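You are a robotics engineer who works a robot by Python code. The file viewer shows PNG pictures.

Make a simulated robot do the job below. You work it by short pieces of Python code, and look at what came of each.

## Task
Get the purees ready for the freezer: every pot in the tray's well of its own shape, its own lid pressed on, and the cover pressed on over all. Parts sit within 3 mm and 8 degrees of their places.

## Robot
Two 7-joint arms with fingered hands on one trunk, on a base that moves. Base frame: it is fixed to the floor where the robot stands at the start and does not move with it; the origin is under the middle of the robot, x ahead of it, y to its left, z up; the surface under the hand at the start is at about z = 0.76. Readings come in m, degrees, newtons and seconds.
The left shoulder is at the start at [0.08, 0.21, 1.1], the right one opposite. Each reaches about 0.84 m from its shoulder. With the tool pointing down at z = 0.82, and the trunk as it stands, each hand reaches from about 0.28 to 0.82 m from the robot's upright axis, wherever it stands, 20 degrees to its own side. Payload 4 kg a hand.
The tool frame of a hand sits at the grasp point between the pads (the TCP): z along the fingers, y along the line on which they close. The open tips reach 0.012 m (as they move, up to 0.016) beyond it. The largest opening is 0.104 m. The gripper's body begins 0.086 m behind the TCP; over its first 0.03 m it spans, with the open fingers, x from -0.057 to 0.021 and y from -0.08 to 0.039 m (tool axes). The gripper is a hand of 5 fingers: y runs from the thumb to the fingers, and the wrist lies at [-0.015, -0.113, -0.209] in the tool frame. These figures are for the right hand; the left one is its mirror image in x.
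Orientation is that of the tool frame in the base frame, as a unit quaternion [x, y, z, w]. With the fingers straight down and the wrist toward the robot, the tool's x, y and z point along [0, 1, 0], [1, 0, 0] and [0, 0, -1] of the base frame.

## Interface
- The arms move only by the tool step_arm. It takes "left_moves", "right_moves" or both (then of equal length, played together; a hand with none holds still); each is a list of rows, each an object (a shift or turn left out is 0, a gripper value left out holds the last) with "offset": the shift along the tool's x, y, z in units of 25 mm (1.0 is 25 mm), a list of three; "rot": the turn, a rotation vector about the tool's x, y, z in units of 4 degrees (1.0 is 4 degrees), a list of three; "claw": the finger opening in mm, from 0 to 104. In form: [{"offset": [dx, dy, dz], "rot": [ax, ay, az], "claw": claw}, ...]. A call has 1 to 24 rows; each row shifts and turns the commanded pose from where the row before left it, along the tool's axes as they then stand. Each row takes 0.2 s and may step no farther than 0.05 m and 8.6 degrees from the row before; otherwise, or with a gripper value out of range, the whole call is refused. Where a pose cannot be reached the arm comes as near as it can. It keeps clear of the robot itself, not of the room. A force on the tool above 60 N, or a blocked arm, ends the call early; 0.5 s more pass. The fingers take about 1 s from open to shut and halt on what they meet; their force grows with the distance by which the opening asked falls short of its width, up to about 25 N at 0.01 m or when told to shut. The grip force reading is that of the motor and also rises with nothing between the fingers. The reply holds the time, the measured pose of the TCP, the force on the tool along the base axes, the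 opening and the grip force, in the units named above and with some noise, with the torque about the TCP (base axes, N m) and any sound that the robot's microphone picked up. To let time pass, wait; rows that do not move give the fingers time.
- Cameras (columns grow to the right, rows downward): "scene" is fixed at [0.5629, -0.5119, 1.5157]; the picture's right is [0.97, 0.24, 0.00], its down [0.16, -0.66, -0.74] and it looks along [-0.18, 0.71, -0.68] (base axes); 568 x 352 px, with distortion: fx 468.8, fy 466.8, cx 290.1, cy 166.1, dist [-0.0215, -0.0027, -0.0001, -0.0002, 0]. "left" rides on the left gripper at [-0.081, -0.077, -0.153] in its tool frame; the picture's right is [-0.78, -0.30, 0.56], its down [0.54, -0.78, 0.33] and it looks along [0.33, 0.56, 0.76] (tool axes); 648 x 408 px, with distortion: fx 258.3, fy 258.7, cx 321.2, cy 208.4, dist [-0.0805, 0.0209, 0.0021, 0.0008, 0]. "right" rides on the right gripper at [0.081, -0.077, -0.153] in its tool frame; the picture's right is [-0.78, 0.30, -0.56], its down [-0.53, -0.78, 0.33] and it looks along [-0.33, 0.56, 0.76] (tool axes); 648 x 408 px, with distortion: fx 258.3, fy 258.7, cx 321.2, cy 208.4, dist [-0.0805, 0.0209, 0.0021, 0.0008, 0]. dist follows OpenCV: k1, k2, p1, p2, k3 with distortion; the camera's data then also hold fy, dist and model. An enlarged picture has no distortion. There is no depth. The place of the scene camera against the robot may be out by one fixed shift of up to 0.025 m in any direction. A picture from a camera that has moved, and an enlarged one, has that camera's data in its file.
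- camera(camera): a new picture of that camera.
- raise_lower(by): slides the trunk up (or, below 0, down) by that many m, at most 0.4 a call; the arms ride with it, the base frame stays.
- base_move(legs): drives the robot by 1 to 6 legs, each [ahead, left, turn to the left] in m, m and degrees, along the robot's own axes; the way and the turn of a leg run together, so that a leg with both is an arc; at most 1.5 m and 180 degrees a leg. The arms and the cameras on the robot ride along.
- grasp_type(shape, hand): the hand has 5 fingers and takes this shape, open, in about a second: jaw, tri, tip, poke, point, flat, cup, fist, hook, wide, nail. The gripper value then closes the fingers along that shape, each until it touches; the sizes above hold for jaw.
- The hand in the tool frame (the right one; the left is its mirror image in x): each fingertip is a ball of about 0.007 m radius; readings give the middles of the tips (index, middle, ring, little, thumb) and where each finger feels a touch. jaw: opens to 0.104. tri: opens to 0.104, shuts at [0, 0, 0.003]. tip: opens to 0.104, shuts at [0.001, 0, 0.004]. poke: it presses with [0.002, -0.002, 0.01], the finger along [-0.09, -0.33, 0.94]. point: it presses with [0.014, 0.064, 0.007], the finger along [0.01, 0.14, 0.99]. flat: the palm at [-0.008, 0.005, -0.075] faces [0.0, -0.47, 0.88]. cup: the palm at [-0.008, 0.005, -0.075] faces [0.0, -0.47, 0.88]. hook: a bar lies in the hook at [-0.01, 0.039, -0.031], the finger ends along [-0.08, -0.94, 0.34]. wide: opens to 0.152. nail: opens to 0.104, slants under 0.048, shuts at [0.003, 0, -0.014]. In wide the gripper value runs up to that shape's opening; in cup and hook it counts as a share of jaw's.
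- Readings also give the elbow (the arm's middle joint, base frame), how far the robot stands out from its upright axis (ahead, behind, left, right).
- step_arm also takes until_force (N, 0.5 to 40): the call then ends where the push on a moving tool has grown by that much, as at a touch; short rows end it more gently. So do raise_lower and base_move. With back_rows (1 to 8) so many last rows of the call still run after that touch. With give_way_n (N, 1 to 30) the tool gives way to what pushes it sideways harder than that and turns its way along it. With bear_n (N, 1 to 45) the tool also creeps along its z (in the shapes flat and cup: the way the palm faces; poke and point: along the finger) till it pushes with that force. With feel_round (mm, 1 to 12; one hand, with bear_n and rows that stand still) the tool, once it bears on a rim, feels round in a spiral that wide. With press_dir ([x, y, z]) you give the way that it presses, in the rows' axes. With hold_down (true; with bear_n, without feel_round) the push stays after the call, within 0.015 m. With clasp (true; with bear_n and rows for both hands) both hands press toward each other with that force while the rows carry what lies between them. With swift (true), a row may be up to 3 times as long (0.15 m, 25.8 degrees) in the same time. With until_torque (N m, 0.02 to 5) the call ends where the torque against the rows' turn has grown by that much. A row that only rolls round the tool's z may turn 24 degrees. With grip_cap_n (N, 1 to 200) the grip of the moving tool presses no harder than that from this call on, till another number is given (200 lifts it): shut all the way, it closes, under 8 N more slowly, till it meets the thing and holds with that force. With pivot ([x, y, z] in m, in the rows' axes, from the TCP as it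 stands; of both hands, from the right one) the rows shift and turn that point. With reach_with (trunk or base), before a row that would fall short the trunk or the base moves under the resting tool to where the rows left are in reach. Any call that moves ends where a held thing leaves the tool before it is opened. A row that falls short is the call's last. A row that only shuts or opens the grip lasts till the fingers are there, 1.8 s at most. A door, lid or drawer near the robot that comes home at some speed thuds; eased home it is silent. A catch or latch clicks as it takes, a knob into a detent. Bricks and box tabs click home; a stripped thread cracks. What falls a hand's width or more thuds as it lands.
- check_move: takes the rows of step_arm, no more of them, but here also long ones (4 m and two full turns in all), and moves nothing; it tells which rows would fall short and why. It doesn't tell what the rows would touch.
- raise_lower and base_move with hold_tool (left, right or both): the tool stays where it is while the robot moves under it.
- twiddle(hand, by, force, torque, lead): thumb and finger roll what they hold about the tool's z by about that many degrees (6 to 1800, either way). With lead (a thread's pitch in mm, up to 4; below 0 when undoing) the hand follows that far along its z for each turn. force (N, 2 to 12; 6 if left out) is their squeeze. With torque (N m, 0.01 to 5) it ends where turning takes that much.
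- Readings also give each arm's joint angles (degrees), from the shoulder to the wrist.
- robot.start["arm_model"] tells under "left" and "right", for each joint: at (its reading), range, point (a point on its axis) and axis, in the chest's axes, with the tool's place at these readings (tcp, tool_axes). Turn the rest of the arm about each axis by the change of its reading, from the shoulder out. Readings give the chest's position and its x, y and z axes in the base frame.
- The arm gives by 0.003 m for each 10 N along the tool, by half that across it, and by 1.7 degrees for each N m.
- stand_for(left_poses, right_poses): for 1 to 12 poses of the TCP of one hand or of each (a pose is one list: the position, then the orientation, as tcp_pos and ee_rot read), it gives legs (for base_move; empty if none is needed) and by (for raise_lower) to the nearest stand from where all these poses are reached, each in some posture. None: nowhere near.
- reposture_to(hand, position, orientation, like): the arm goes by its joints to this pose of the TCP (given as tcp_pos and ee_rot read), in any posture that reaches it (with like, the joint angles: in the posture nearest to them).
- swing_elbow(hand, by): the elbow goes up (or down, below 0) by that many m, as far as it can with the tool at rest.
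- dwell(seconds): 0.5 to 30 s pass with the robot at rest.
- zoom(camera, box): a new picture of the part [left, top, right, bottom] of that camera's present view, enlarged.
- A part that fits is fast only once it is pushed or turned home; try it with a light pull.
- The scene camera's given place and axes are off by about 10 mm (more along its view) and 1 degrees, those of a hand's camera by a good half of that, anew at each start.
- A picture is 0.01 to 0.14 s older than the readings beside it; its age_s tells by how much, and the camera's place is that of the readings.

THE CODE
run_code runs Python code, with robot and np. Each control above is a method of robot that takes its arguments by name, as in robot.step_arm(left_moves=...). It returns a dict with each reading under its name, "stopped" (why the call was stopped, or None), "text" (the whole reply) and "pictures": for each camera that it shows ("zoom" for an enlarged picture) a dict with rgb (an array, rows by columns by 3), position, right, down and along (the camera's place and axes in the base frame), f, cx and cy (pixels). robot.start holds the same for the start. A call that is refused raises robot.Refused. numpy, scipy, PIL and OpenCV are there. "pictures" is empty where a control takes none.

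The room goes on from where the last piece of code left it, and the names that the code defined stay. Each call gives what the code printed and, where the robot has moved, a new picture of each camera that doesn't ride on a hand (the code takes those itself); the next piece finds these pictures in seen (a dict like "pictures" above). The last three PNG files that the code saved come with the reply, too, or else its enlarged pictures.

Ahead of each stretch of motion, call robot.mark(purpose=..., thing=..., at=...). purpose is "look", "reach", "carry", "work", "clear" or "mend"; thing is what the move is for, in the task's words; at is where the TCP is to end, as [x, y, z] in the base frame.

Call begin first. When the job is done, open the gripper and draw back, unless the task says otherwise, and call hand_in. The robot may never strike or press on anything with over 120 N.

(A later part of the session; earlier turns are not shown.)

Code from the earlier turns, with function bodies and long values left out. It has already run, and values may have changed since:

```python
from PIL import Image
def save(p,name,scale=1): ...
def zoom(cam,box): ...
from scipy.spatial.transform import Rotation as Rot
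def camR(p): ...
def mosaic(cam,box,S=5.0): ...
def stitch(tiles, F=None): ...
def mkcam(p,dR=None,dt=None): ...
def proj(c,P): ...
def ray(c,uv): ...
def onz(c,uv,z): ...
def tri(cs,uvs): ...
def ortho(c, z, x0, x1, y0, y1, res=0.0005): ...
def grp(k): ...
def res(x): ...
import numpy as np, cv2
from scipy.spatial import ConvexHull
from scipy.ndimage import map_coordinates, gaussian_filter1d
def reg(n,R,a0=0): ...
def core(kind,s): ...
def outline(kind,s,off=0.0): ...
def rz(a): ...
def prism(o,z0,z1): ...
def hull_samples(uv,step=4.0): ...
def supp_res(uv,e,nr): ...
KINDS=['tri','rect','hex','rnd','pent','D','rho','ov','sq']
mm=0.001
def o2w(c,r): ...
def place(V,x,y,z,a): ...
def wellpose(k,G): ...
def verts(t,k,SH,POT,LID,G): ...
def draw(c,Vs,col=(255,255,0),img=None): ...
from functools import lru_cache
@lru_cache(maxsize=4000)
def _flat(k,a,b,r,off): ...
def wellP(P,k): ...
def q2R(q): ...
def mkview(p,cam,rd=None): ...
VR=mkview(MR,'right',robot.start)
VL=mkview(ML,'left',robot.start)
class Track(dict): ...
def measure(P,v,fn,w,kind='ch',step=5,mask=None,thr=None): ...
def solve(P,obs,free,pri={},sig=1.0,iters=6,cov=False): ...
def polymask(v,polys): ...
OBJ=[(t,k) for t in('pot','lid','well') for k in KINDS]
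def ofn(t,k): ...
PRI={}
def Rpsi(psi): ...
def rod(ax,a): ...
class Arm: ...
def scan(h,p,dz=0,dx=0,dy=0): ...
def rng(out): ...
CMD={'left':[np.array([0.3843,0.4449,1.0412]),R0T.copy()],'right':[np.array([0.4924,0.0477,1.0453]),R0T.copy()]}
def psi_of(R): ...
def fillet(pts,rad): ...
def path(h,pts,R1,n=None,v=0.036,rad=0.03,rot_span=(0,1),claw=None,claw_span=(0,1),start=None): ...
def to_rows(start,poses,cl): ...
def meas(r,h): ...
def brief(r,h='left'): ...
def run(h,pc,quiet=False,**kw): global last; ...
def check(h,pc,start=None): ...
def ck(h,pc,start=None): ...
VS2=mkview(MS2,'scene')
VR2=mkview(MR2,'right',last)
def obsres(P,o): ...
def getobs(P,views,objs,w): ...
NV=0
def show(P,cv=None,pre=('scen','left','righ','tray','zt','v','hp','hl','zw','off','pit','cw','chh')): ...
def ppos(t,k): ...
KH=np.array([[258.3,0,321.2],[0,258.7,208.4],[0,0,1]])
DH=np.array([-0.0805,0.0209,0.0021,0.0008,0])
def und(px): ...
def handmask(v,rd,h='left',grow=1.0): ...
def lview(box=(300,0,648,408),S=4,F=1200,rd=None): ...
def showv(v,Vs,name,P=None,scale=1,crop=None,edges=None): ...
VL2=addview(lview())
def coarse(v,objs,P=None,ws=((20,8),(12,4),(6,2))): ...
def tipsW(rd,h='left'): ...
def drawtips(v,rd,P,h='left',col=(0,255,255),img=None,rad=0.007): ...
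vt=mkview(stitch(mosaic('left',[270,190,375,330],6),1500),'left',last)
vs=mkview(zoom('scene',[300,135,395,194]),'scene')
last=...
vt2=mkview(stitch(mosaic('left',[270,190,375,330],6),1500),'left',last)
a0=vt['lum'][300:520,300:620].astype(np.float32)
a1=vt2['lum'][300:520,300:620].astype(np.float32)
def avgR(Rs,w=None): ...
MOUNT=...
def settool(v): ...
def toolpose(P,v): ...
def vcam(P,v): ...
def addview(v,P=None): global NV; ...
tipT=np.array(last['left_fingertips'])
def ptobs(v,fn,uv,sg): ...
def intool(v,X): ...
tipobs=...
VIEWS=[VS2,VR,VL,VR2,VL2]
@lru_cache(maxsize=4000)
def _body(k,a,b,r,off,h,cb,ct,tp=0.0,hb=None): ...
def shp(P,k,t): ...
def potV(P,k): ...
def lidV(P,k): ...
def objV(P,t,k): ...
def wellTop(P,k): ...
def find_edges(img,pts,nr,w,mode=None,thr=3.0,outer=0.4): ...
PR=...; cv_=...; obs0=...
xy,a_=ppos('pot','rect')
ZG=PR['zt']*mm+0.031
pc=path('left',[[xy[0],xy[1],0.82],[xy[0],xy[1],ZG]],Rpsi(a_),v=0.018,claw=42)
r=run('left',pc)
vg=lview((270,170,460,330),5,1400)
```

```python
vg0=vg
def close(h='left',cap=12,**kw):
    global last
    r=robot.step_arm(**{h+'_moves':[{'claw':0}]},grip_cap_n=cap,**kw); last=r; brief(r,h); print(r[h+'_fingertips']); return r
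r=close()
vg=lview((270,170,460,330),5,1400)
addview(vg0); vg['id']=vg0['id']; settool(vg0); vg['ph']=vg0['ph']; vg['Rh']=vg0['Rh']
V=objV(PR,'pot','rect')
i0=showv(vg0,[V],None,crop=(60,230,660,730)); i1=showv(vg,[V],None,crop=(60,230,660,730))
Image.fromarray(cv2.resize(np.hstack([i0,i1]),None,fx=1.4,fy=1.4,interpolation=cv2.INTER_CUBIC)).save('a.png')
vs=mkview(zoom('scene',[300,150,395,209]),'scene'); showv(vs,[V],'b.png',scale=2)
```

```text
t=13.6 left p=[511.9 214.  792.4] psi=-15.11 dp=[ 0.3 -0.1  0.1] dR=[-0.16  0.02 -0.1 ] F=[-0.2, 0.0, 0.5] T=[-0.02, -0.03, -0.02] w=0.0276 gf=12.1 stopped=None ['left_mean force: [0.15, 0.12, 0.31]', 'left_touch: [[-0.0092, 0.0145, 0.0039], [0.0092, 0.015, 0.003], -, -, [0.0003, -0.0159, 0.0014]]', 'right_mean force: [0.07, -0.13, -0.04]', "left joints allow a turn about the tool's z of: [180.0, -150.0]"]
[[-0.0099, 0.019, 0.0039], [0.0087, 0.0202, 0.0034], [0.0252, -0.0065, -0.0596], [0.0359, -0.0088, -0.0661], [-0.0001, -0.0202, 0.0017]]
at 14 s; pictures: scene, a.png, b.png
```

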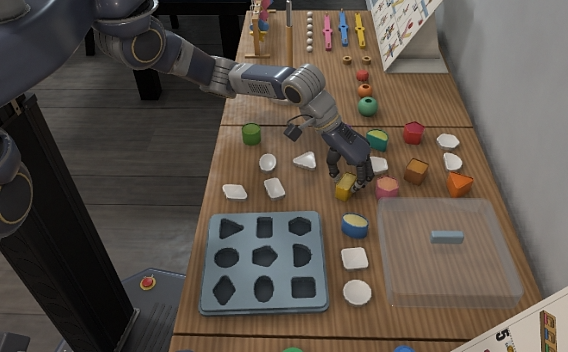

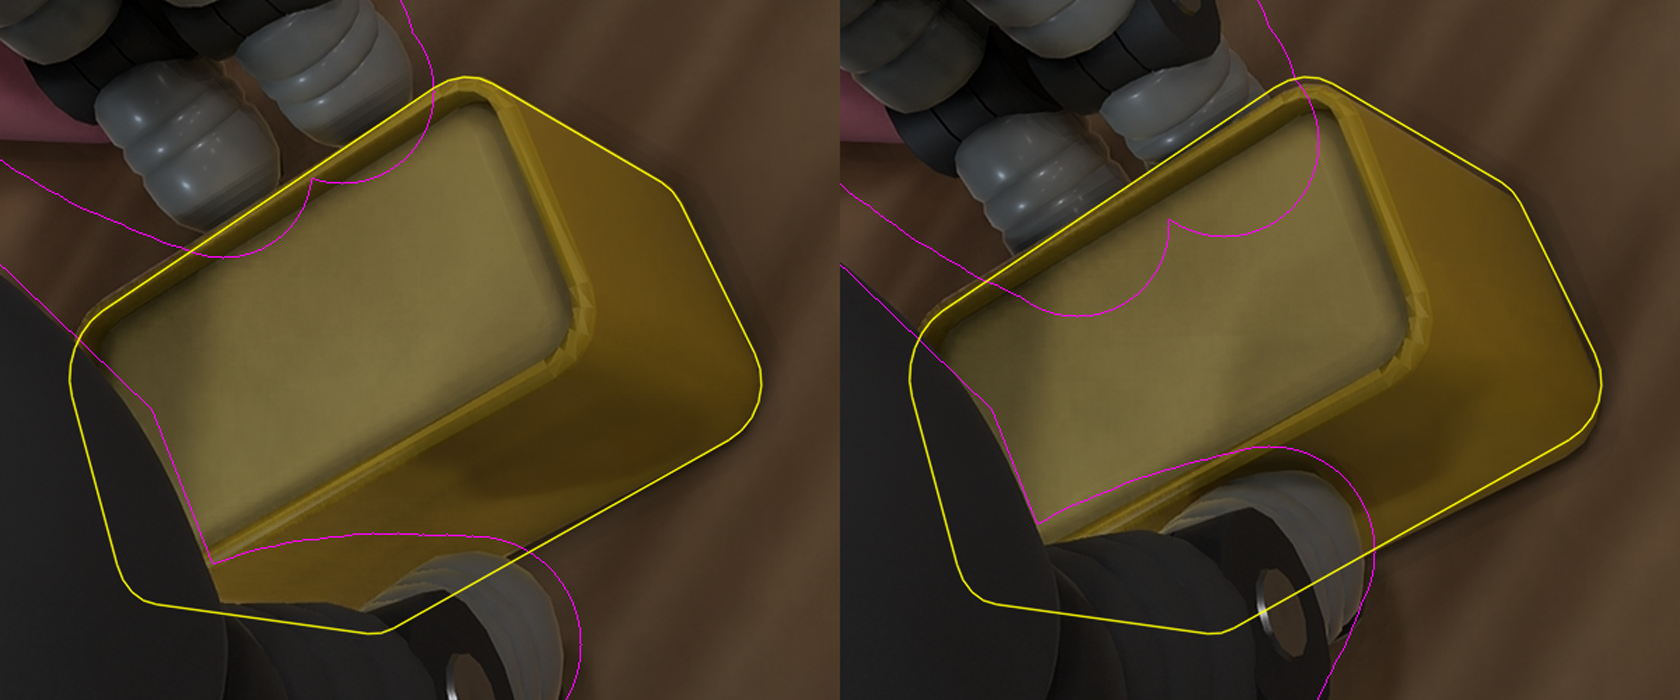

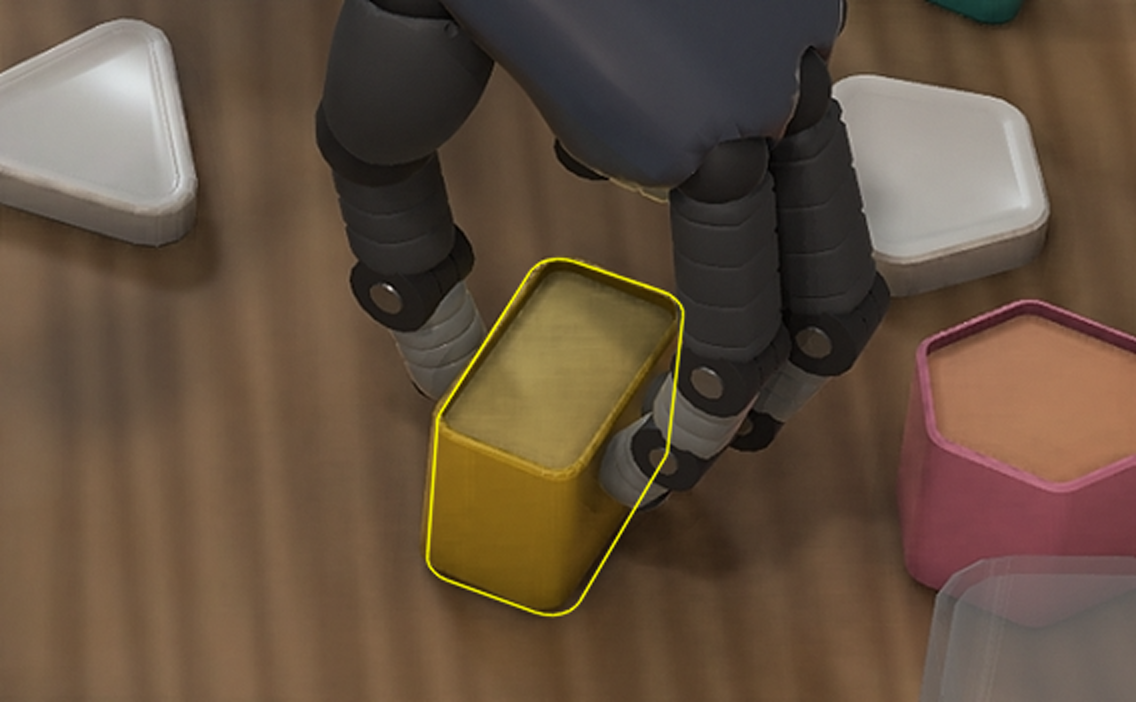

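```python
w=wellP(PR,'rect'); print(w)
robot.mark(purpose='carry',thing='rectangular pot',at=[w[0],w[1],0.797])
p0=CMD['left'][0]
pc=path('left',[[p0[0],p0[1],0.85],[w[0],w[1],0.85],[w[0],w[1],0.819]],Rpsi(w[2]),v=0.03,rad=0.035,rot_span=(0.12,0.85))
print(len(pc[0]),ck('left',pc))
r=run('left',pc); print(r['left_elbow'],r['left_joint angles'])
p=robot.camera(camera='left')['pictures']['left']; save(p,'a.png',2)
p=robot.camera(camera='right')['pictures']['right']; save(p,'b.png',2)
```

```text
[ 0.36452186  0.06702579 14.71604969]
12 every row is in reach
t=16.5 left p=[363.1  66.5 819.2] psi=14.63 dp=[-1.4 -0.5  0.2] dR=[ 0.07  0.09 -0.08] F=[-0.4, -0.1, 0.0] T=[0.01, -0.03, 0.02] w=0.0274 gf=12.5 stopped=None ['left_touch: [[-0.0092, 0.0145, 0.0037], [0.0086, 0.0155, 0.0029], -, -, [-0.0007, -0.0151, 0.0017]]', "left joints allow a turn about the tool's z of: [80.0, -60.0]"]
[0.327, 0.3391, 0.9933] [23.7, 68.4, -98.5, 125.3, 32.6, -110.5, 108.6]
at 16 s; pictures: scene, a.png, b.png
```

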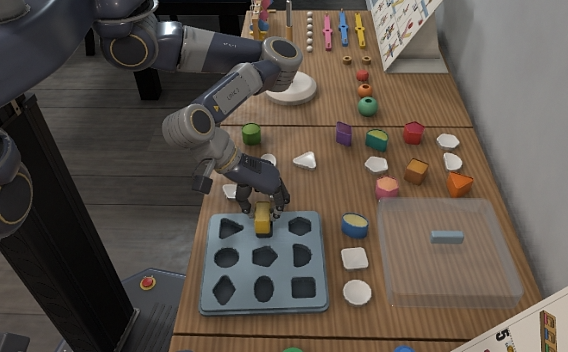

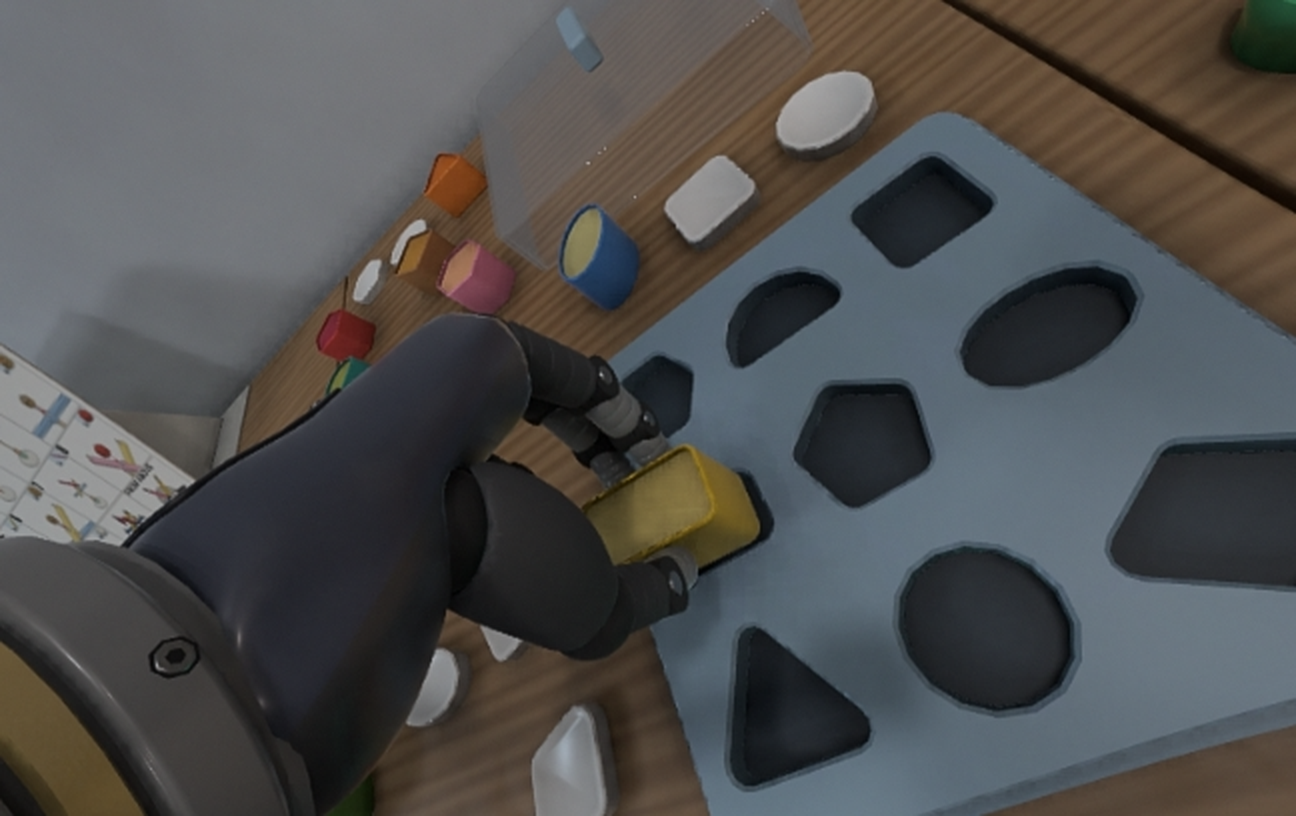

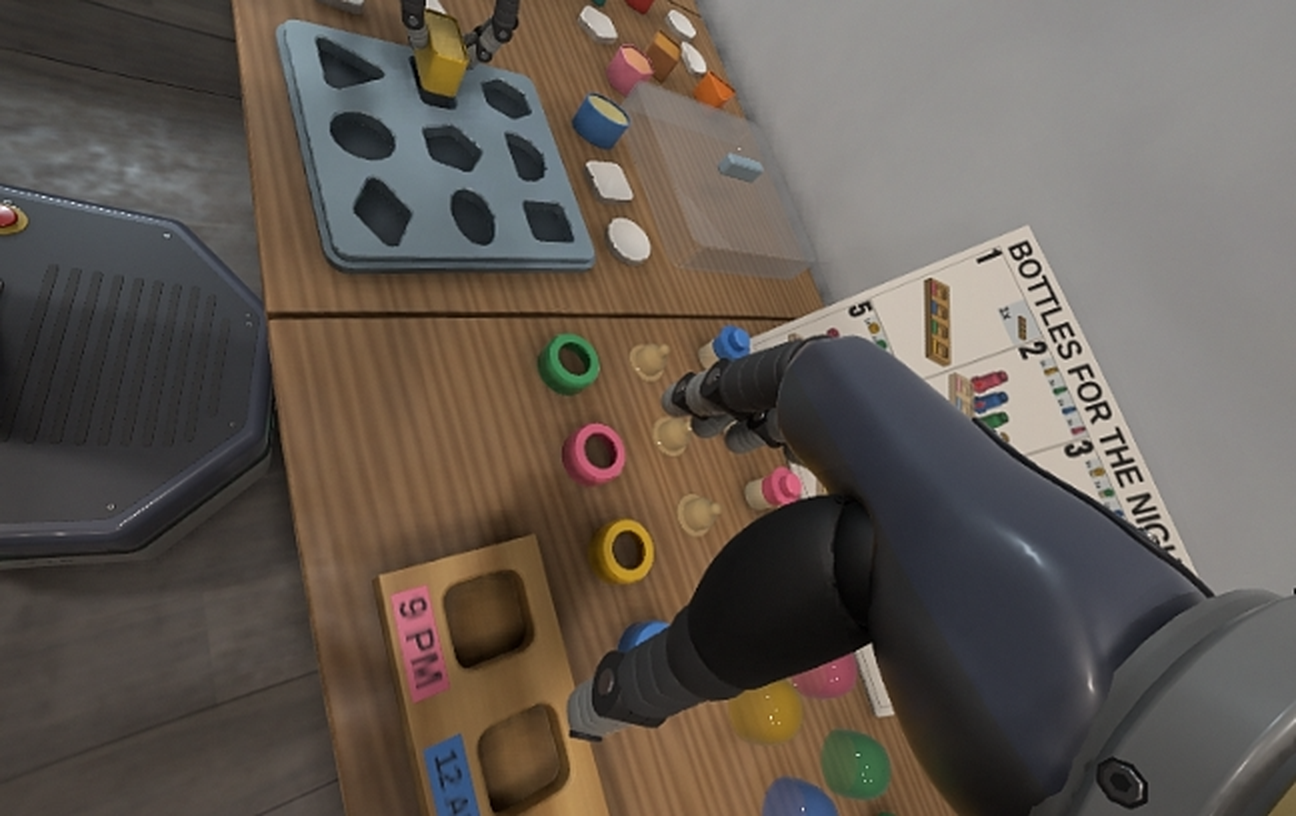

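```python
def boxfor(cam,V,marg=6,rd=None):
    # raw-picture box that holds the points V
    rd=rd or last
    if cam=='scene':
        c=vcam(PR,VS2); K=np.array([[468.8,0,290.1],[0,466.8,166.1],[0,0,1]]); D=np.array([-0.0215,-0.0027,-0.0001,-0.0002,0]); W,H=568,352
    else:
        p,R=meas(rd,cam); c=vcam(PR,dict(cam=cam,Rh=R,ph=p,f=1,cx=0,cy=0,rgb=None)); K=KH;D=DH;W,H=648,408
    q=(V-c['t'])@c['R']; q=q[q[:,2]>0.03]; q=q[np.hypot(q[:,0],q[:,1])/q[:,2]<1.9]
    uv=cv2.projectPoints(q,np.zeros(3),np.zeros(3),K,D)[0].reshape(-1,2)
    return [max(0,uv[:,0].min()-marg),max(0,uv[:,1].min()-marg),min(W,uv[:,0].max()+marg),min(H,uv[:,1].max()+marg)]
def trayV():
    return place(prism(np.array([[1,1],[-1,1],[-1,-1],[1,-1]])*0.108,0.775,0.83),PR['tray.x']*mm,PR['tray.y']*mm,0,PR['tray.a'])
def views3(lbox=(285,60,648,408)):
    vl=lview(lbox,4.5,1300)
    vs=mkview(stitch(mosaic('scene',boxfor('scene',trayV()),6),2800),'scene')
    vr=mkview(stitch(mosaic('right',boxfor('right',trayV()),5),1400),'right',last)
    return vl,vs,vr
def heldV(t,k,pre='h'):
    def fn(P):
        V=potV(P,k) if t=='pot' else lidV(P,k); hh=(P['hp'] if t=='pot' else P['hl'])*mm
        R=cv2.Rodrigues(np.radians([P[pre+'.rx'],P[pre+'.ry'],0]))[0]@rz(np.radians(P[pre+'.a']))
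        return V@R.T+np.array([P[pre+'.x'],P[pre+'.y'],P[pre+'.z']])*mm
    return fn
def sample(img,p):
    return cv2.remap(img,p[:,0:1].astype(np.float32),p[:,1:2].astype(np.float32),cv2.INTER_LINEAR)[:,0]
POTCH={}
def potchroma(k):
    c=vcam(PR,VS2); V=objV(PR,'pot',k); P0=np.array([PR[f'pot.{k}.x']*mm,PR[f'pot.{k}.y']*mm,PR['zt']*mm+0.008])
    uv=proj(c,P0[None]); return sample(VS2['ch'],uv)[0,:2]-500
for k in KINDS: POTCH[k]=potchroma(k)
print({k:v.round(0) for k,v in POTCH.items()})
def filt(o,keep):
    if o is None: return None
    if keep.sum()<6: return None
    o['e']=o['e'][keep]; o['n']=o['n'][keep]; return o
def m_pot(P,v,fn,k,w,step=4):
    o=measure(P,v,fn,w,'ch',step,mask=np.zeros(v['lum'].shape,bool))
    if o is None: return None
    ci=sample(v['ch'],o['e']-2.5*o['n'])[:,:2]-500; co=sample(v['ch'],o['e']+4*o['n'])[:,:2]-500
    u=POTCH[k]/np.linalg.norm(POTCH[k]); L=np.linalg.norm(POTCH[k])
    return filt(o,(ci@u>0.4*L)&(co@u<ci@u-0.25*L))
def m_well(P,v,k,w):
    o=measure(P,v,ofn('well',k),w,'lum')
    if o is None: return None
    o['fn2']=lambda P: wellTop(P,k)
    li=sample(v['lum'],o['e']-4*o['n']); lo=sample(v['lum'],o['e']+4*o['n']); co=sample(v['ch'],o['e']+4*o['n'])[:,:3]-500
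    return filt(o,(li<0.85*lo)&(co[:,2]<-4)&(np.abs(co[:,:2]).max(1)<45))
def vfree(v): return [f"v{v['id']}.{c}{j}" for c in 'rt' for j in range(3)]
INTRAY={}   # kind -> True once the pot is in its well
def occl(P,v,Vs,grow=5):
    m=np.zeros(v['lum'].shape,np.uint8); c=vcam(P,v)
    for V in Vs:
        if ((V-c['t'])@c['R'])[:,2].min()<0.03: continue
        uv=proj(c,V)
        if np.abs(uv).max()>2e4: continue
        h=uv[ConvexHull(uv).vertices].astype(np.int32); cv2.fillConvexPoly(m,h,1); cv2.polylines(m,[h],True,1,2*grow)
    return m>0
def unmasked(o,m):
    if o is None: return None
    H,W=m.shape; return filt(o,~m[np.clip(o['e'][:,1].astype(int),0,H-1),np.clip(o['e'][:,0].astype(int),0,W-1)])
vl,vs,vr=views3(); addview(vl); addview(vr)
P=dict(PR); pT=CMD['left'][0]
P.update({'h.x':pT[0]*1000-0.6,'h.y':pT[1]*1000,'h.z':(pT[2]-0.031)*1000,'h.a':w[2],'h.rx':0.,'h.ry':0.})
HF=['h.x','h.y','h.z','h.a','h.rx','h.ry']
for ww,sg in((16,6),(8,3),(4,1),(4,1)):
    ob=[]
    for v in(vl,vs,vr):
        m=occl(P,v,[heldV('pot','rect')(P)],8)
        ob+=[unmasked(m_well(P,v,k,ww),m) for k in KINDS]
    ob=[o for o in ob if o]
    P=solve(P,ob,vfree(vl)+vfree(vr),PRI,sg,4)
for ww,sg in((12,5),(8,3),(4,1),(4,1)):
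    oh=[o for o in[m_pot(P,v,heldV('pot','rect'),'rect',ww) for v in(vl,vs,vr)] if o]
    P,cvh=solve(P,oh,HF,{},sg,4,True)
show(P,cvh,('h.',f"v{vl['id']}.",f"v{vr['id']}."))
print([ (o['v']['cam'],len(o['e']),round(float(np.median(np.abs(obsres(P,o)))),2)) for o in ob+oh])
print(toolpose(P,vl)[0],CMD['left'][0],w)
def crops(P,views,V,Vs,edges,name,half=230,size=560):
    ims=[]
    for v in views:
        uv=proj(vcam(P,v),V); c=(uv.min(0)+uv.max(0))/2; hf=int(max(np.ptp(uv,axis=0))*0.5*1.45)
        img=showv(v,Vs,None,P,edges=edges); img=cv2.copyMakeBorder(img,600,600,600,600,cv2.BORDER_CONSTANT)
        x,y=int(c[0])+600,int(c[1])+600
        ims.append(cv2.resize(img[y-hf:y+hf,x-hf:x+hf],(size,size),interpolation=cv2.INTER_CUBIC))
    Image.fromarray(np.hstack(ims)).save(name)
crops(P,(vl,vs,vr),heldV('pot','rect')(P),[heldV('pot','rect')(P),objV(P,'well','rect')],oh,'a.png')
```

```text
{'tri': array([ 63., -84.], dtype=float32), 'rect': array([  24., -112.], dtype=float32), 'hex': array([59., 11.], dtype=float32), 'rnd': array([-32., -69.], dtype=float32), 'pent': array([ 98., -18.], dtype=float32), 'D': array([-69., -10.], dtype=float32), 'rho': array([33., 43.], dtype=float32), 'ov': array([-37.,  30.], dtype=float32), 'sq': array([ 44., -45.], dtype=float32)}
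v5.r0=-0.07 v5.t0=-0.07 v5.r1=0.02 v5.t1=-0.09 v5.r2=0.05 v5.t2=1.05 v6.r0=-0.05 v6.t0=-0.14 v6.r1=-0.01 v6.t1=0.65 v6.r2=0.02 v6.t2=-0.63 h.x=362.56±0.19 h.y=66.93±0.29 h.z=789.36±0.18 h.a=12.62±0.20 h.rx=0.34±0.46 h.ry=0.72±0.41
[('left', 251, 0.31), ('left', 79, 0.14), ('left', 68, 0.06), ('left', 265, 1.01), ('left', 207, 0.19), ('left', 164, 0.36), ('left', 239, 0.59), ('left', 239, 0.66), ('left', 201, 0.11), ('scene', 85, 0.14), ('scene', 27, 0.07), ('scene', 80, 0.15), ('scene', 83, 0.32), ('scene', 88, 0.2), ('scene', 83, 0.19), ('scene', 94, 0.24), ('scene', 88, 0.35), ('scene', 99, 0.23), ('right', 114, 0.14), ('right', 52, 0.06), ('right', 79, 0.1), ('right', 107, 0.36), ('right', 94, 0.1), ('right', 79, 0.23), ('right', 108, 0.27), ('right', 89, 0.27), ('right', 87, 0.08), ('left', 103, 0.23), ('scene', 92, 0.63), ('right', 94, 0.49)]
[0.36279667 0.06691022 0.82062296] [0.36452186 0.06702579 0.819     ] [ 0.36452186  0.06702579 14.71604969]
at 16 s; pictures: a.png
```

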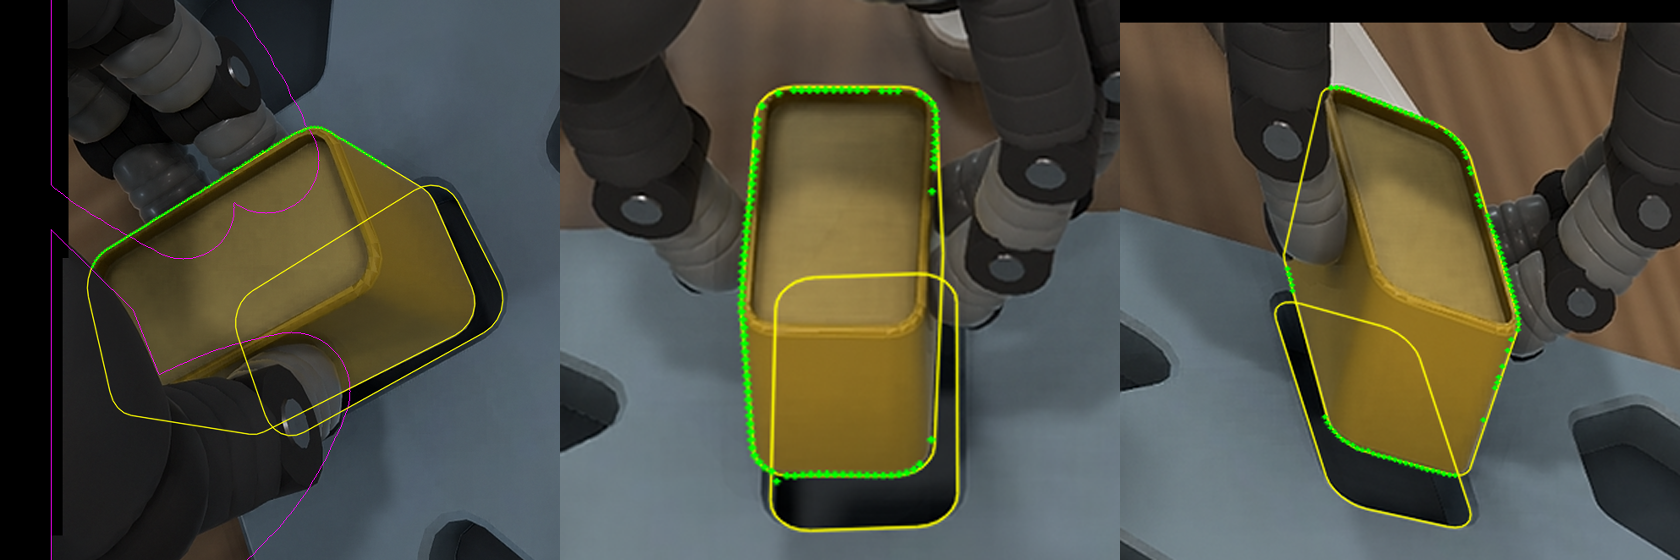

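```python
_stitch=stitch
def stitch(tiles,F=None):
    tiles=[dict(p,rgb=np.maximum(p['rgb'],2)) for p in tiles]
    return _stitch(tiles,F)
def refine_lin(img,e,nr):
    ts=np.arange(-5,5.01,0.5); X=e[:,None,0]+nr[:,None,0]*ts; Y=e[:,None,1]+nr[:,None,1]*ts; tg=np.c_[-nr[:,1],nr[:,0]]; pr=0
    for d in(-2,-1,0,1,2):
        pr=pr+cv2.remap(img,(X+d*tg[:,0:1]).astype(np.float32),(Y+d*tg[:,1:2]).astype(np.float32),cv2.INTER_LINEAR)/5
    g=gaussian_filter1d(pr,1.2,axis=1,order=1)
    # colour-opponent part is what tells object from ground; luminance at low weight
    lum=g.mean(-1,keepdims=True); g=(g-lum)+0.35*lum
    m=np.linalg.norm(g,axis=-1); m2=m*np.exp(-0.5*(ts/2.0)**2); j=np.clip(m2.argmax(1),1,len(ts)-2); ar=np.arange(len(j))
    a,b,c=m[ar,j-1],m[ar,j],m[ar,j+1]; d=np.clip(0.5*(a-c)/np.minimum(a-2*b+c,-1e-6),-1.5,1.5)
    return e+nr*(ts[j]+0.5*d)[:,None]
_measure=measure
def measure(P,v,fn,w,kind='ch',step=5,mask=None,thr=None):
    o=_measure(P,v,fn,w,kind,step,mask,thr)
    if o is not None and kind=='ch':
        if 'lin' not in v: v['lin']=v['rgb'].astype(np.float32)
        o['e']=refine_lin(v['lin'],o['e'],o['n'])
    return o
vl,vs,vr=views3(); addview(vl); addview(vr)
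for v,i in((vl,5),(vr,6)):
    for k in vfree(v): PR[k]=P[f'v{i}.'+k.split('.')[1]]
c=vcam(PR,vl)
ims=[]
for k in('rnd','ov','D','rho'):
    w_=wellP(PR,k); cc=c if k in('rnd','ov','D') else vcam(PR,vs)
    xs=np.arange(-0.036,0.036,0.00015); X,Y=np.meshgrid(xs,-xs); Pw=place(np.stack([X,Y,0*X],-1),w_[0],w_[1],PR['zw']*mm,w_[2])
    uv=proj(cc,Pw).astype(np.float32); im=cv2.remap(cc['rgb'],uv[...,0],uv[...,1],cv2.INTER_CUBIC); im=np.clip(im*1.6,0,255).astype(np.uint8)
    o=outline(k,shp(PR,k,'w'),PR['offw']*mm); cv2.polylines(im,[np.round(np.c_[o[:,0]+0.036,0.036-o[:,1]]/0.00015*16).astype(np.int32)],True,(255,255,0),1,cv2.LINE_AA,4); ims.append(im)
Image.fromarray(np.hstack(ims)).save('a.png')
```

```text
at 16 s; pictures: a.png
```

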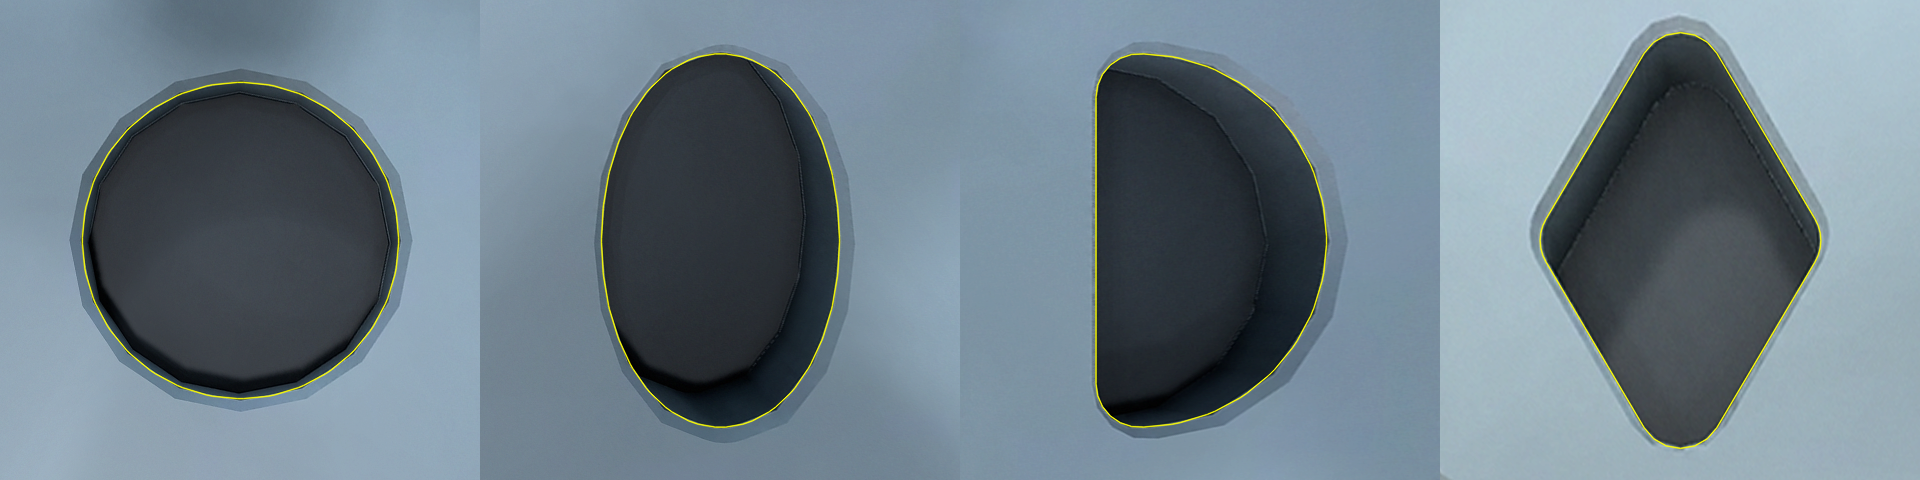

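```python
_core=core
def core(kind,s):
    a,b=s[0],s[1]
    if kind=='rnd': return reg(16,a)
    if kind=='ov': return reg(16,1)*[a,b]
    if kind=='D':
        t=np.radians([-90,-64,-43,-21.5,0,21.5,43,64,90]); return np.c_[a*np.cos(t)-0.4244*a,b*np.sin(t)]
    return _core(kind,s)
def outline(kind,s,off=0.0):
    c=core(kind,s); r=s[2]+off
    e=np.roll(c,-1,0)-c; an=np.arctan2(-e[:,0],e[:,1]); out=[]
    for i in range(len(c)):
        a0=an[i-1]; d=(an[i]-a0)%(2*np.pi)
        if d<0.85: t=np.array([a0+d/2]); rr=r/np.cos(d/2)
        else: t=a0+d*np.linspace(0,1,7); rr=r
        out.append(c[i]+rr*np.c_[np.cos(t),np.sin(t)])
    return np.vstack(out)
_body.cache_clear(); _flat.cache_clear()
del PRI['pot.rnd.a'],PRI['lid.rnd.a']
for t in('pot','lid'):
    best=[]
    for a0 in np.arange(-11,12,2.):
        Q=dict(PR); Q[f'{t}.rnd.a']=a0; ob_=getobs(Q,VIEWS,[(t,'rnd')],4); r_=np.concatenate([obsres(Q,o) for o in ob_]); best.append((np.mean(np.minimum(np.abs(r_-np.median(r_)),2)),a0))
    print(t,min(best),max(best)); PR[f'{t}.rnd.a']=min(best)[1]
def statobs(P,w=4):
    ob=[]
    for v in VIEWS:
        for t,k in OBJ:
            if (t,k) in v.get('skip',()): continue
            if t=='well': o=m_well(P,v,k,w)
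            else: o=measure(P,v,ofn(t,k),w)
            if o: o['name']=(v['cam'],t,k); ob.append(o)
    return ob
def wellobs(P,views,w,extra=()):
    ob=[]
    for v in views:
        m=occl(P,v,list(extra),8)
        ob+=[unmasked(m_well(P,v,k,w),m) for k in KINDS]
    return [o for o in ob if o]
del PRI['offw']; del PRI['offl']
hv=heldV('pot','rect')(P)
for it in range(3):
    obs0=statobs(PR); ob1=wellobs(PR,(vl,),4,[hv])
    ob1+=[o for o in[measure(PR,vl,ofn(t,k),4) for t,k in(('lid','sq'),('lid','rnd'),('pot','ov'),('lid','rect'))] if o]
    PR,cv_=solve(PR,obs0+ob1+tipobs,[k for k in PR],PRI,0.8,5,True)
show(PR,cv_,('scen','left','tray','zt','hp','hl','zw','off','pit','cw','chh','tp','tl','cb','ct','hb','pot.rnd','lid.rnd','well'))
print([(o['name'],round(float(np.median(np.abs(obsres(PR,o)))),2)) for o in obs0 if np.median(np.abs(obsres(PR,o)))>0.5])
print([round(float(np.median(np.abs(obsres(PR,o)))),2) for o in ob1])
OBSBANK=obs0+ob1+tipobs
def fit_pot(k,views,P0,name='a.png',ws=((12,5),(8,3),(4,1),(3,0.8))):
    P=dict(P0); fn=heldV('pot',k)
    for ww,sg in ws:
        oh=[o for o in[m_pot(P,v,fn,k,ww) for v in views] if o]
        P,cvh=solve(P,oh,HF,{'h.rx':(0,3),'h.ry':(0,3)},sg,4,True)
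    show(P,cvh,('h.',)); print([(o['v']['cam'],len(o['e']),o['tot'],round(float(np.median(np.abs(obsres(P,o)))),2)) for o in oh])
    crops(P,views,fn(P),[fn(P),objV(P,'well',k)],oh,name); return P
Q=dict(PR); Q.update({k:P[k] for k in HF})
for ww,sg in((6,2),(4,1)): Q=solve(Q,wellobs(Q,(vr,),ww,[hv]),vfree(vr),PRI,sg,4)
Q=fit_pot('rect',(vl,vs,vr),Q); print(wellP(Q,'rect'),toolpose(Q,vl)[0])
```

```text
pot (np.float64(0.48410490921430527), np.float64(-5.0)) (np.float64(0.9682799985090721), np.float64(5.0))
lid (np.float64(0.4885093351598628), np.float64(1.0)) (np.float64(0.9302826102989801), np.float64(11.0))
well.tri.x=-0.03±0.40 well.tri.y=-0.04±0.40 well.rect.x=-0.04±0.34 well.rect.y=-0.00±0.40 well.hex.x=-0.04±0.40 well.hex.y=0.00±0.40 pot.rnd.x=254.37±0.88 pot.rnd.y=347.68±1.09 pot.rnd.a=-4.86±0.85 lid.rnd.x=567.18±0.65 lid.rnd.y=-37.88±0.72 lid.rnd.a=0.53±0.51 well.rnd.x=-0.01±0.40 well.rnd.y=-0.02±0.34 well.pent.x=-0.03±0.33 well.pent.y=0.01±0.33 well.D.x=0.15±0.40 well.D.y=0.03±0.34 well.rho.x=-0.03±0.40 well.rho.y=-0.04±0.41 well.ov.x=0.00±0.34 well.ov.y=0.03±0.40 well.sq.x=0.04±0.40 well.sq.y=0.04±0.40 zt=760.80±1.22 hp=37.85±0.24 hl=10.12±0.25 zw=777.40±1.19 offl=3.07±0.05 offw=0.78±0.05 pitch=72.01±0.22 tray.x=382.70±0.74 tray.y=-2.53±0.86 tray.a=14.65±0.11 cbp=2.04±0.29 ctp=0.44±0.17 cbl=0.20±0.18 ctl=0.90±0.22 scene.r0=-0.63±0.03 scene.t0=0.90±1.26 scene.r1=0.79±0.03 scene.t1=-2.62±1.15 scene.r2=-0.93±0.10 scene.t2=4.23±1.40 left.r0=0.06±0.06 left.t0=2.44±0.83 left.r1=0.48±0.06 left.t1=2.26±0.60 left.r2=0.72±0.11 left.t2=0.23±1.01 cw=1.54±0.22 chh=1.61±0.20 tp=-0.06±0.05 tl=0.02±0.05 hbp=1.87±0.19
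[(('scene', 'pot', 'tri'), 0.53), (('scene', 'pot', 'sq'), 0.97), (('right', 'pot', 'tri'), 0.79), (('left', 'pot', 'sq'), 0.8)]
[0.14, 0.09, 0.05, 0.04, 0.09, 0.18, 0.33, 0.34, 0.08, 0.22, 0.18, 0.23]
h.x=361.93±0.12 h.y=66.47±0.10 h.z=789.36±0.11 h.a=12.61±0.16 h.rx=-0.19±0.17 h.ry=1.79±0.24
[('left', 121, 315, 0.16), ('scene', 89, 134, 0.24), ('right', 122, 175, 0.43)]
[ 0.36445208  0.06713014 14.65054388] [0.36276856 0.0668734  0.82017507]
at 16 s; pictures: a.png
```

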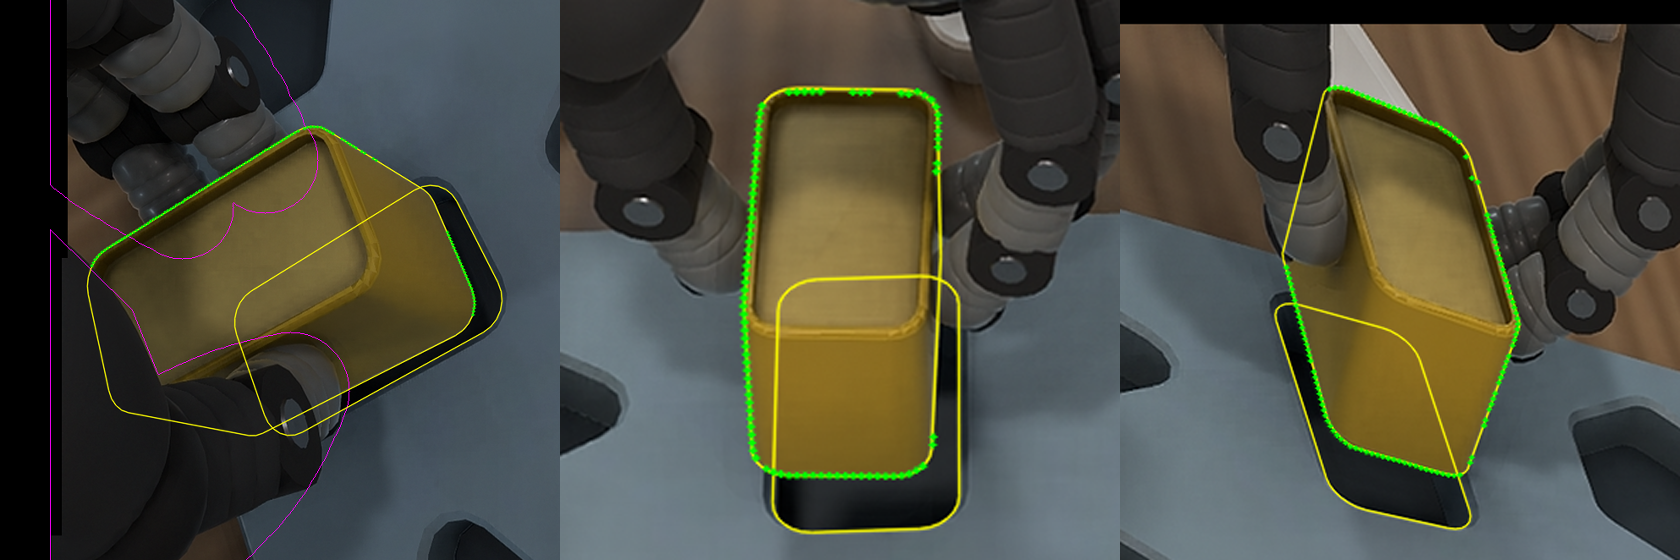

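```python
def heldpose(P): return np.array([P['h.x'],P['h.y'],P['h.z']])*mm, cv2.Rodrigues(np.radians([P['h.rx'],P['h.ry'],0]))[0]@rz(np.radians(P['h.a']))
def aligned(P,vl,xy,a,tilt=1.0,Rgoal=None):
    # commanded tool pose that puts the held thing over xy with turn a, level; height of its base unchanged
    ph,Rh=heldpose(P); pt,_=toolpose(P,vl); CMD['left'][0]=pt
    Rg=cv2.Rodrigues(np.radians([P['h.rx'],P['h.ry'],0])*(1-tilt))[0]@rz(np.radians(a)) if Rgoal is None else Rgoal
    D=Rg@Rh.T
    return np.array([xy[0],xy[1],ph[2]])+D@(pt-ph), D@CMD['left'][1], ph[2]
def lower(p1,R1,zb,zlist,uf=3.5,nal=2,**kw):
    # zb: present height of the held thing's base; zlist: heights row by row; alignment done in the first nal rows
    p0,R0=CMD['left']; rv=Rot.from_matrix(R1@R0.T).as_rotvec(); poses=[]
    for i,z in enumerate(zlist):
        u=min(1,(i+1)/nal); p=p0*(1-u)+p1*u+[0,0,z-zb]; poses.append((p,Rot.from_rotvec(rv*u).as_matrix()@R0))
    r=run('left',(poses,[None]*len(poses)),until_force=uf,**kw)
    print('base of held thing at z =',round((meas(r,'left')[0][2]-p1[2]+zb)*1000,1)); return r
w=wellP(Q,'rect'); p1,R1,zb=aligned(Q,vl,w[:2],w[2],0.8); print(p1-CMD['left'][0],np.degrees(Rot.from_matrix(R1@CMD['left'][1].T).as_rotvec()))
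ZL=np.array([787,784.5,781.5,778.5,775.5,772.5,770,768.3,767,766,765,764,763,762])*mm
r=lower(p1,R1,zb,ZL)
print(r['text'])
vs=mkview(zoom('scene',[215,185,310,244]),'scene'); showv(vs,[],'b.png',scale=2)
```

```text
[1.73781513e-03 5.72283188e-04 1.22400489e-05] [ 0.19153102 -1.4245171   2.03714265]
t=19.6 left p=[365.3  67.1 796.1] psi=16.51 dp=[0. 0. 0.] dR=[ 0.2   0.25 -0.24] F=[-0.3, -0.3, 1.4] T=[-0.03, 0.01, 0.05] w=0.0259 gf=12.3 stopped=stopped in row 13 (left hand): the force on the tool changed by as much as was asked; the commanded pose now lies on the row's line, as far along as the tool got ['left_touch: [[-0.0087, 0.0133, 0.0038], [0.0101, 0.0146, 0.0037], -, -, [-0.0005, -0.0157, 0.0029]]', "left joints allow a turn about the tool's z of: [70.0, -50.0]", "stopped in row 13 (left hand): the force on the tool changed by as much as was asked; the commanded pose now lies on the row's line, as far along as the tool got"]
base of held thing at z = 765.3
t: 19.6
left_tcp_pos: [0.3653, 0.0671, 0.7961]
left_ee_rot: [0.598, 0.801, 0.009, 0.006]
left_force: [-0.3, -0.3, 1.4]
left_torque: [-0.03, 0.01, 0.05]
left_gripper_width: 0.0259
left_gripper_force: 12.3
left_shape: tri
left_fingertips: [[-0.0099, 0.019, 0.0039], [0.0096, 0.0204, 0.0028], [0.0247, -0.004, -0.0658], [0.0373, -0.0053, -0.0708], [-0.0001, -0.0212, 0.0034]]
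left_touch: [[-0.0087, 0.0133, 0.0038], [0.0101, 0.0146, 0.0037], -, -, [-0.0005, -0.0157, 0.0029]]
left_joint angles: [21.0, 75.1, -108.0, 123.1, 34.9, -104.0, 120.0]
left_elbow: [0.3455, 0.3341, 1.0291]
right_tcp_pos: [0.4004, -0.3612, 0.9702]
right_ee_rot: [0.261, 0.965, -0.001, 0.001]
right_force: [0.6, -1.0, -0.6]
right_torque: [-0.01, -0.02, -0.02]
right_gripper_width: 0.1039
right_gripper_force: 0.2
right_shape: jaw
right_fingertips: [[0.0054, 0.0578, 0.0028], [-0.0116, 0.0595, 0.0039], [-0.0279, 0.0591, 0.0001], [-0.0428, 0.0575, -0.0189], [0.0, -0.0588, 0.0019]]
right_joint angles: [84.9, 80.9, -63.8, 93.5, 111.1, -92.6, -47.7]
right_elbow: [0.0878, -0.5046, 1.0421]
left joints allow a turn about the tool's z of: [70.0, -50.0]
trunk travel left (down, up): [-0.476, 0.364]
robot x, y, heading: [0.0037, 0.0028, 0.1]
stands out: [0.476, 0.27, 0.396, 0.562]
chest position: [0.0025, -0.0016, 1.1001]
chest axes: [[1.0, 0.0, -0.0019], [0.0, 1.0, 0.0011], [0.0019, -0.0011, 1.0]]
stopped in row 13 (left hand): the force on the tool changed by as much as was asked; the commanded pose now lies on the row's line, as far along as the tool got
at 20 s; pictures: scene, b.png
```

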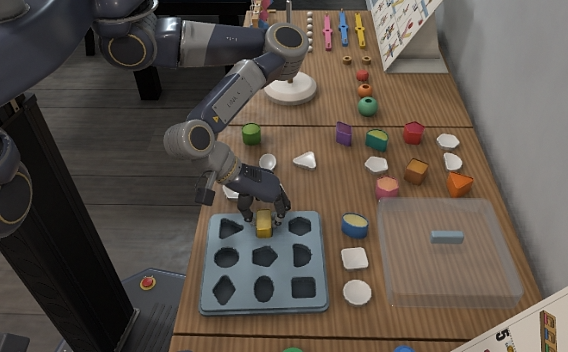

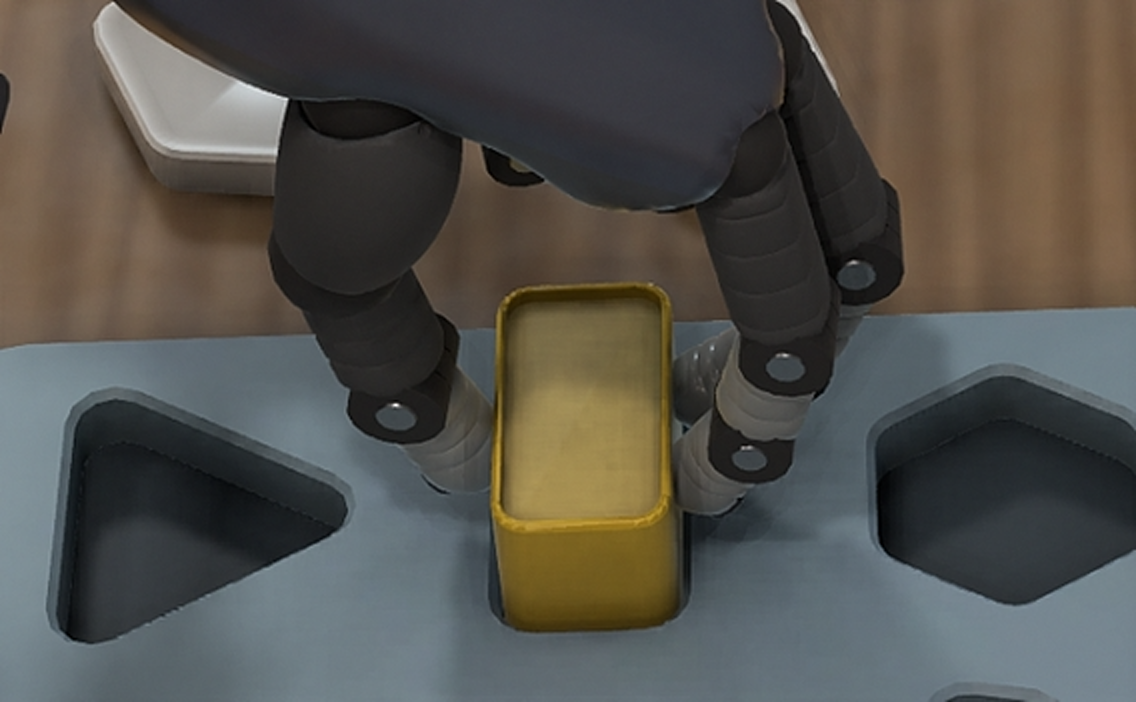

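```python
TA=PR['tray.a']
SYM={'tri':120,'rect':180,'hex':60,'rnd':22.5,'pent':72,'D':360,'rho':180,'ov':180,'sq':90}
def near(a,k,ref): return a+SYM[k]*np.round((ref-a)/SYM[k])
def chk(poses,h='left'):
    rows=to_rows(CMD[h],[(np.array(p,float),Rpsi(a)) for p,a in poses],[None]*len(poses))
    return robot.check_move(**{h+'_moves':rows})['text'].split('\n')[0][:330]
pc_=CMD['left'][0]
for t,zg in(('pot',0.792),('lid',0.771)):
  for k in KINDS:
    if (t,k)==('pot','rect'): continue
    xy,a_=ppos(t,k); a_=near(a_,k,15); w=wellP(PR,k)
    print(t,k,xy.round(3),round(a_,1),chk([([pc_[0],pc_[1],0.85],TA),([*xy,0.85],a_),([*xy,zg],a_),([*xy,0.86],a_),([w[0],w[1],0.86],TA),([w[0],w[1],0.795],TA)]))
```

```text
pot tri [0.752 0.27 ] 14.5 every row is in reach
pot hex [0.598 0.226] 11.4 every row is in reach
pot rnd [0.254 0.348] 17.6 left hand would fall short: row 2, 3, 4, 5 (row 2: the arm would meet the robot's body; short by 0.19 m and 2.0 degrees; another posture of the arm reaches the last pose; with reach_with the robot looks for a place from which the rows are in reach)
pot pent [0.649 0.434] 18.0 every row is in reach
pot D [0.564 0.39 ] 68.3 every row is in reach
pot rho [0.479 0.396] 40.1 every row is in reach
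pot ov [0.543 0.107] 76.3 every row is in reach
pot sq [0.659 0.294] -21.9 every row is in reach
lid tri [0.406 0.293] -41.8 every row is in reach
lid rect [0.354 0.188] 33.2 every row is in reach
lid hex [0.734 0.435] 28.9 every row is in reach
lid rnd [ 0.567 -0.038] 23.0 every row is in reach
lid pent [0.57  0.313] 50.2 every row is in reach
lid D [0.744 0.359] 7.5 every row is in reach
lid rho [0.271 0.158] 68.2 left hand would fall short: row 2, 3, 4, 5 (row 2: joint 6, 7 at its end (1 is at the shoulder); short by 0.026 m and 11.0 degrees; another posture of the arm reaches the last pose; with reach_with the robot looks for a place from which the rows are in reach)
lid ov [0.318 0.267] 12.4 left hand would fall short: row 2, 3, 4, 5 (row 2: the arm would meet the robot's body; short by 0.073 m and 0.0 degrees; another posture of the arm reaches the last pose; with reach_with the robot looks for a place from which the rows are in reach)
lid sq [0.553 0.036] 19.1 every row is in reach
at 20 s; pictures: scene
```

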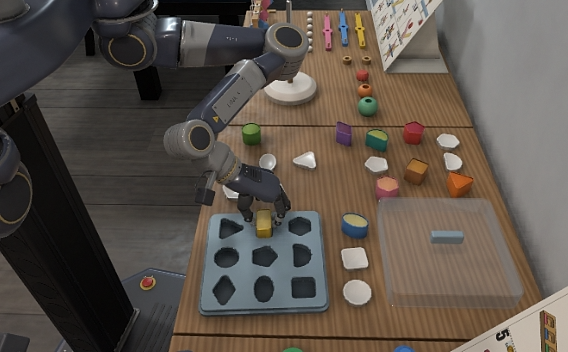

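```python
c=vcam(PR,VS2)
print('far edge',[onz(c,np.array(u,float),PR['zt']*mm).round(3) for u in((1408,90),(1515,350),(1695,785))])
print('near edge',[onz(c,np.array(u,float),PR['zt']*mm).round(3) for u in((152,85),(77,410),(2,735))])
def ext_at(o,y,sign):
    a=o; b=np.roll(o,-1,0); m=(a[:,1]-y)*(b[:,1]-y)<=0; m&=np.abs(a[:,1]-b[:,1])>1e-12
    xs=a[m,0]+(y-a[m,1])/(b[m,1]-a[m,1])*(b[m,0]-a[m,0]); return xs.max() if sign>0 else xs.min()
def grasp_geom(t,k,rel=0.0,two=True):
    o=outline(k,shp(PR,k,'p' if t=='pot' else 'l'),(0 if t=='pot' else PR['offl']*mm)+0.0055)@rz(np.radians(-rel))[:2,:2].T
    f=max(ext_at(o,0.009,1),ext_at(o,-0.009,1)) if two else ext_at(o,0,1)
    th=ext_at(o,0,-1); return (f+th)/2,f-th-0.011
for k in KINDS: print(k,(np.array(grasp_geom('pot',k))*1000).round(1),(np.array(grasp_geom('lid',k))*1000).round(1))
xy,_=ppos('pot','rnd'); w=wellP(PR,'rnd')
for a_ in(-150,-120,-100,-80,-60,-40,45,60,80,100):
    print(a_,chk([([0.42,0.2,0.86],(TA+a_)/2),([*xy,0.86],a_),([*xy,0.792],a_)])[:170])
```

```text
far edge [array([0.8  , 0.514, 0.761]), array([0.837, 0.326, 0.761]), array([0.884, 0.093, 0.761])]
near edge [array([0.158, 0.384, 0.761]), array([0.203, 0.152, 0.761]), array([ 0.236, -0.023,  0.761])]
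tri [ 3.5 42.2] [ 4.2 49.8]
rect [ 0.  29.7] [ 0.  35.9]
hex [-0.  44.3] [ 0.  50.5]
rnd [-0.9 44.8] [-0.9 51.1]
pent [-0.1 43.2] [ 0.3 50. ]
D [ 0.9 31.7] [ 0.9 37.9]
rho [-1.7 36.8] [-1.5 43.4]
ov [-0.5 33.5] [-0.5 39.6]
sq [ 0.  41.8] [ 0. 48.]
-150 every row is in reach
-120 every row is in reach
-100 every row is in reach
-80 left hand would fall short: row 3 (row 3: joint 1, 6 at its end (1 is at the shoulder); short by 0.057 m and 0.0 degrees; another posture of the arm reaches the last pose
-60 left hand would fall short: row 2, 3 (row 2: joint 1, 6 at its end (1 is at the shoulder); short by 0.02 m and 3.0 degrees; another posture of the arm reaches the last po
-40 left hand would fall short: row 2, 3 (row 2: joint 1, 6 at its end (1 is at the shoulder); short by 0.031 m and 4.0 degrees; another posture of the arm reaches the last p
45 left hand would fall short: row 2, 3 (row 2: the arm would meet the robot's body; short by 0.087 m and 6.0 degrees; another posture of the arm reaches the last pose; with
60 left hand would fall short: row 2, 3 (row 2: the arm would meet the robot's body; short by 0.065 m and 7.0 degrees; another posture of the arm reaches the last pose; with
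80 every row is in reach
100 every row is in reach
at 20 s; pictures: scene
```

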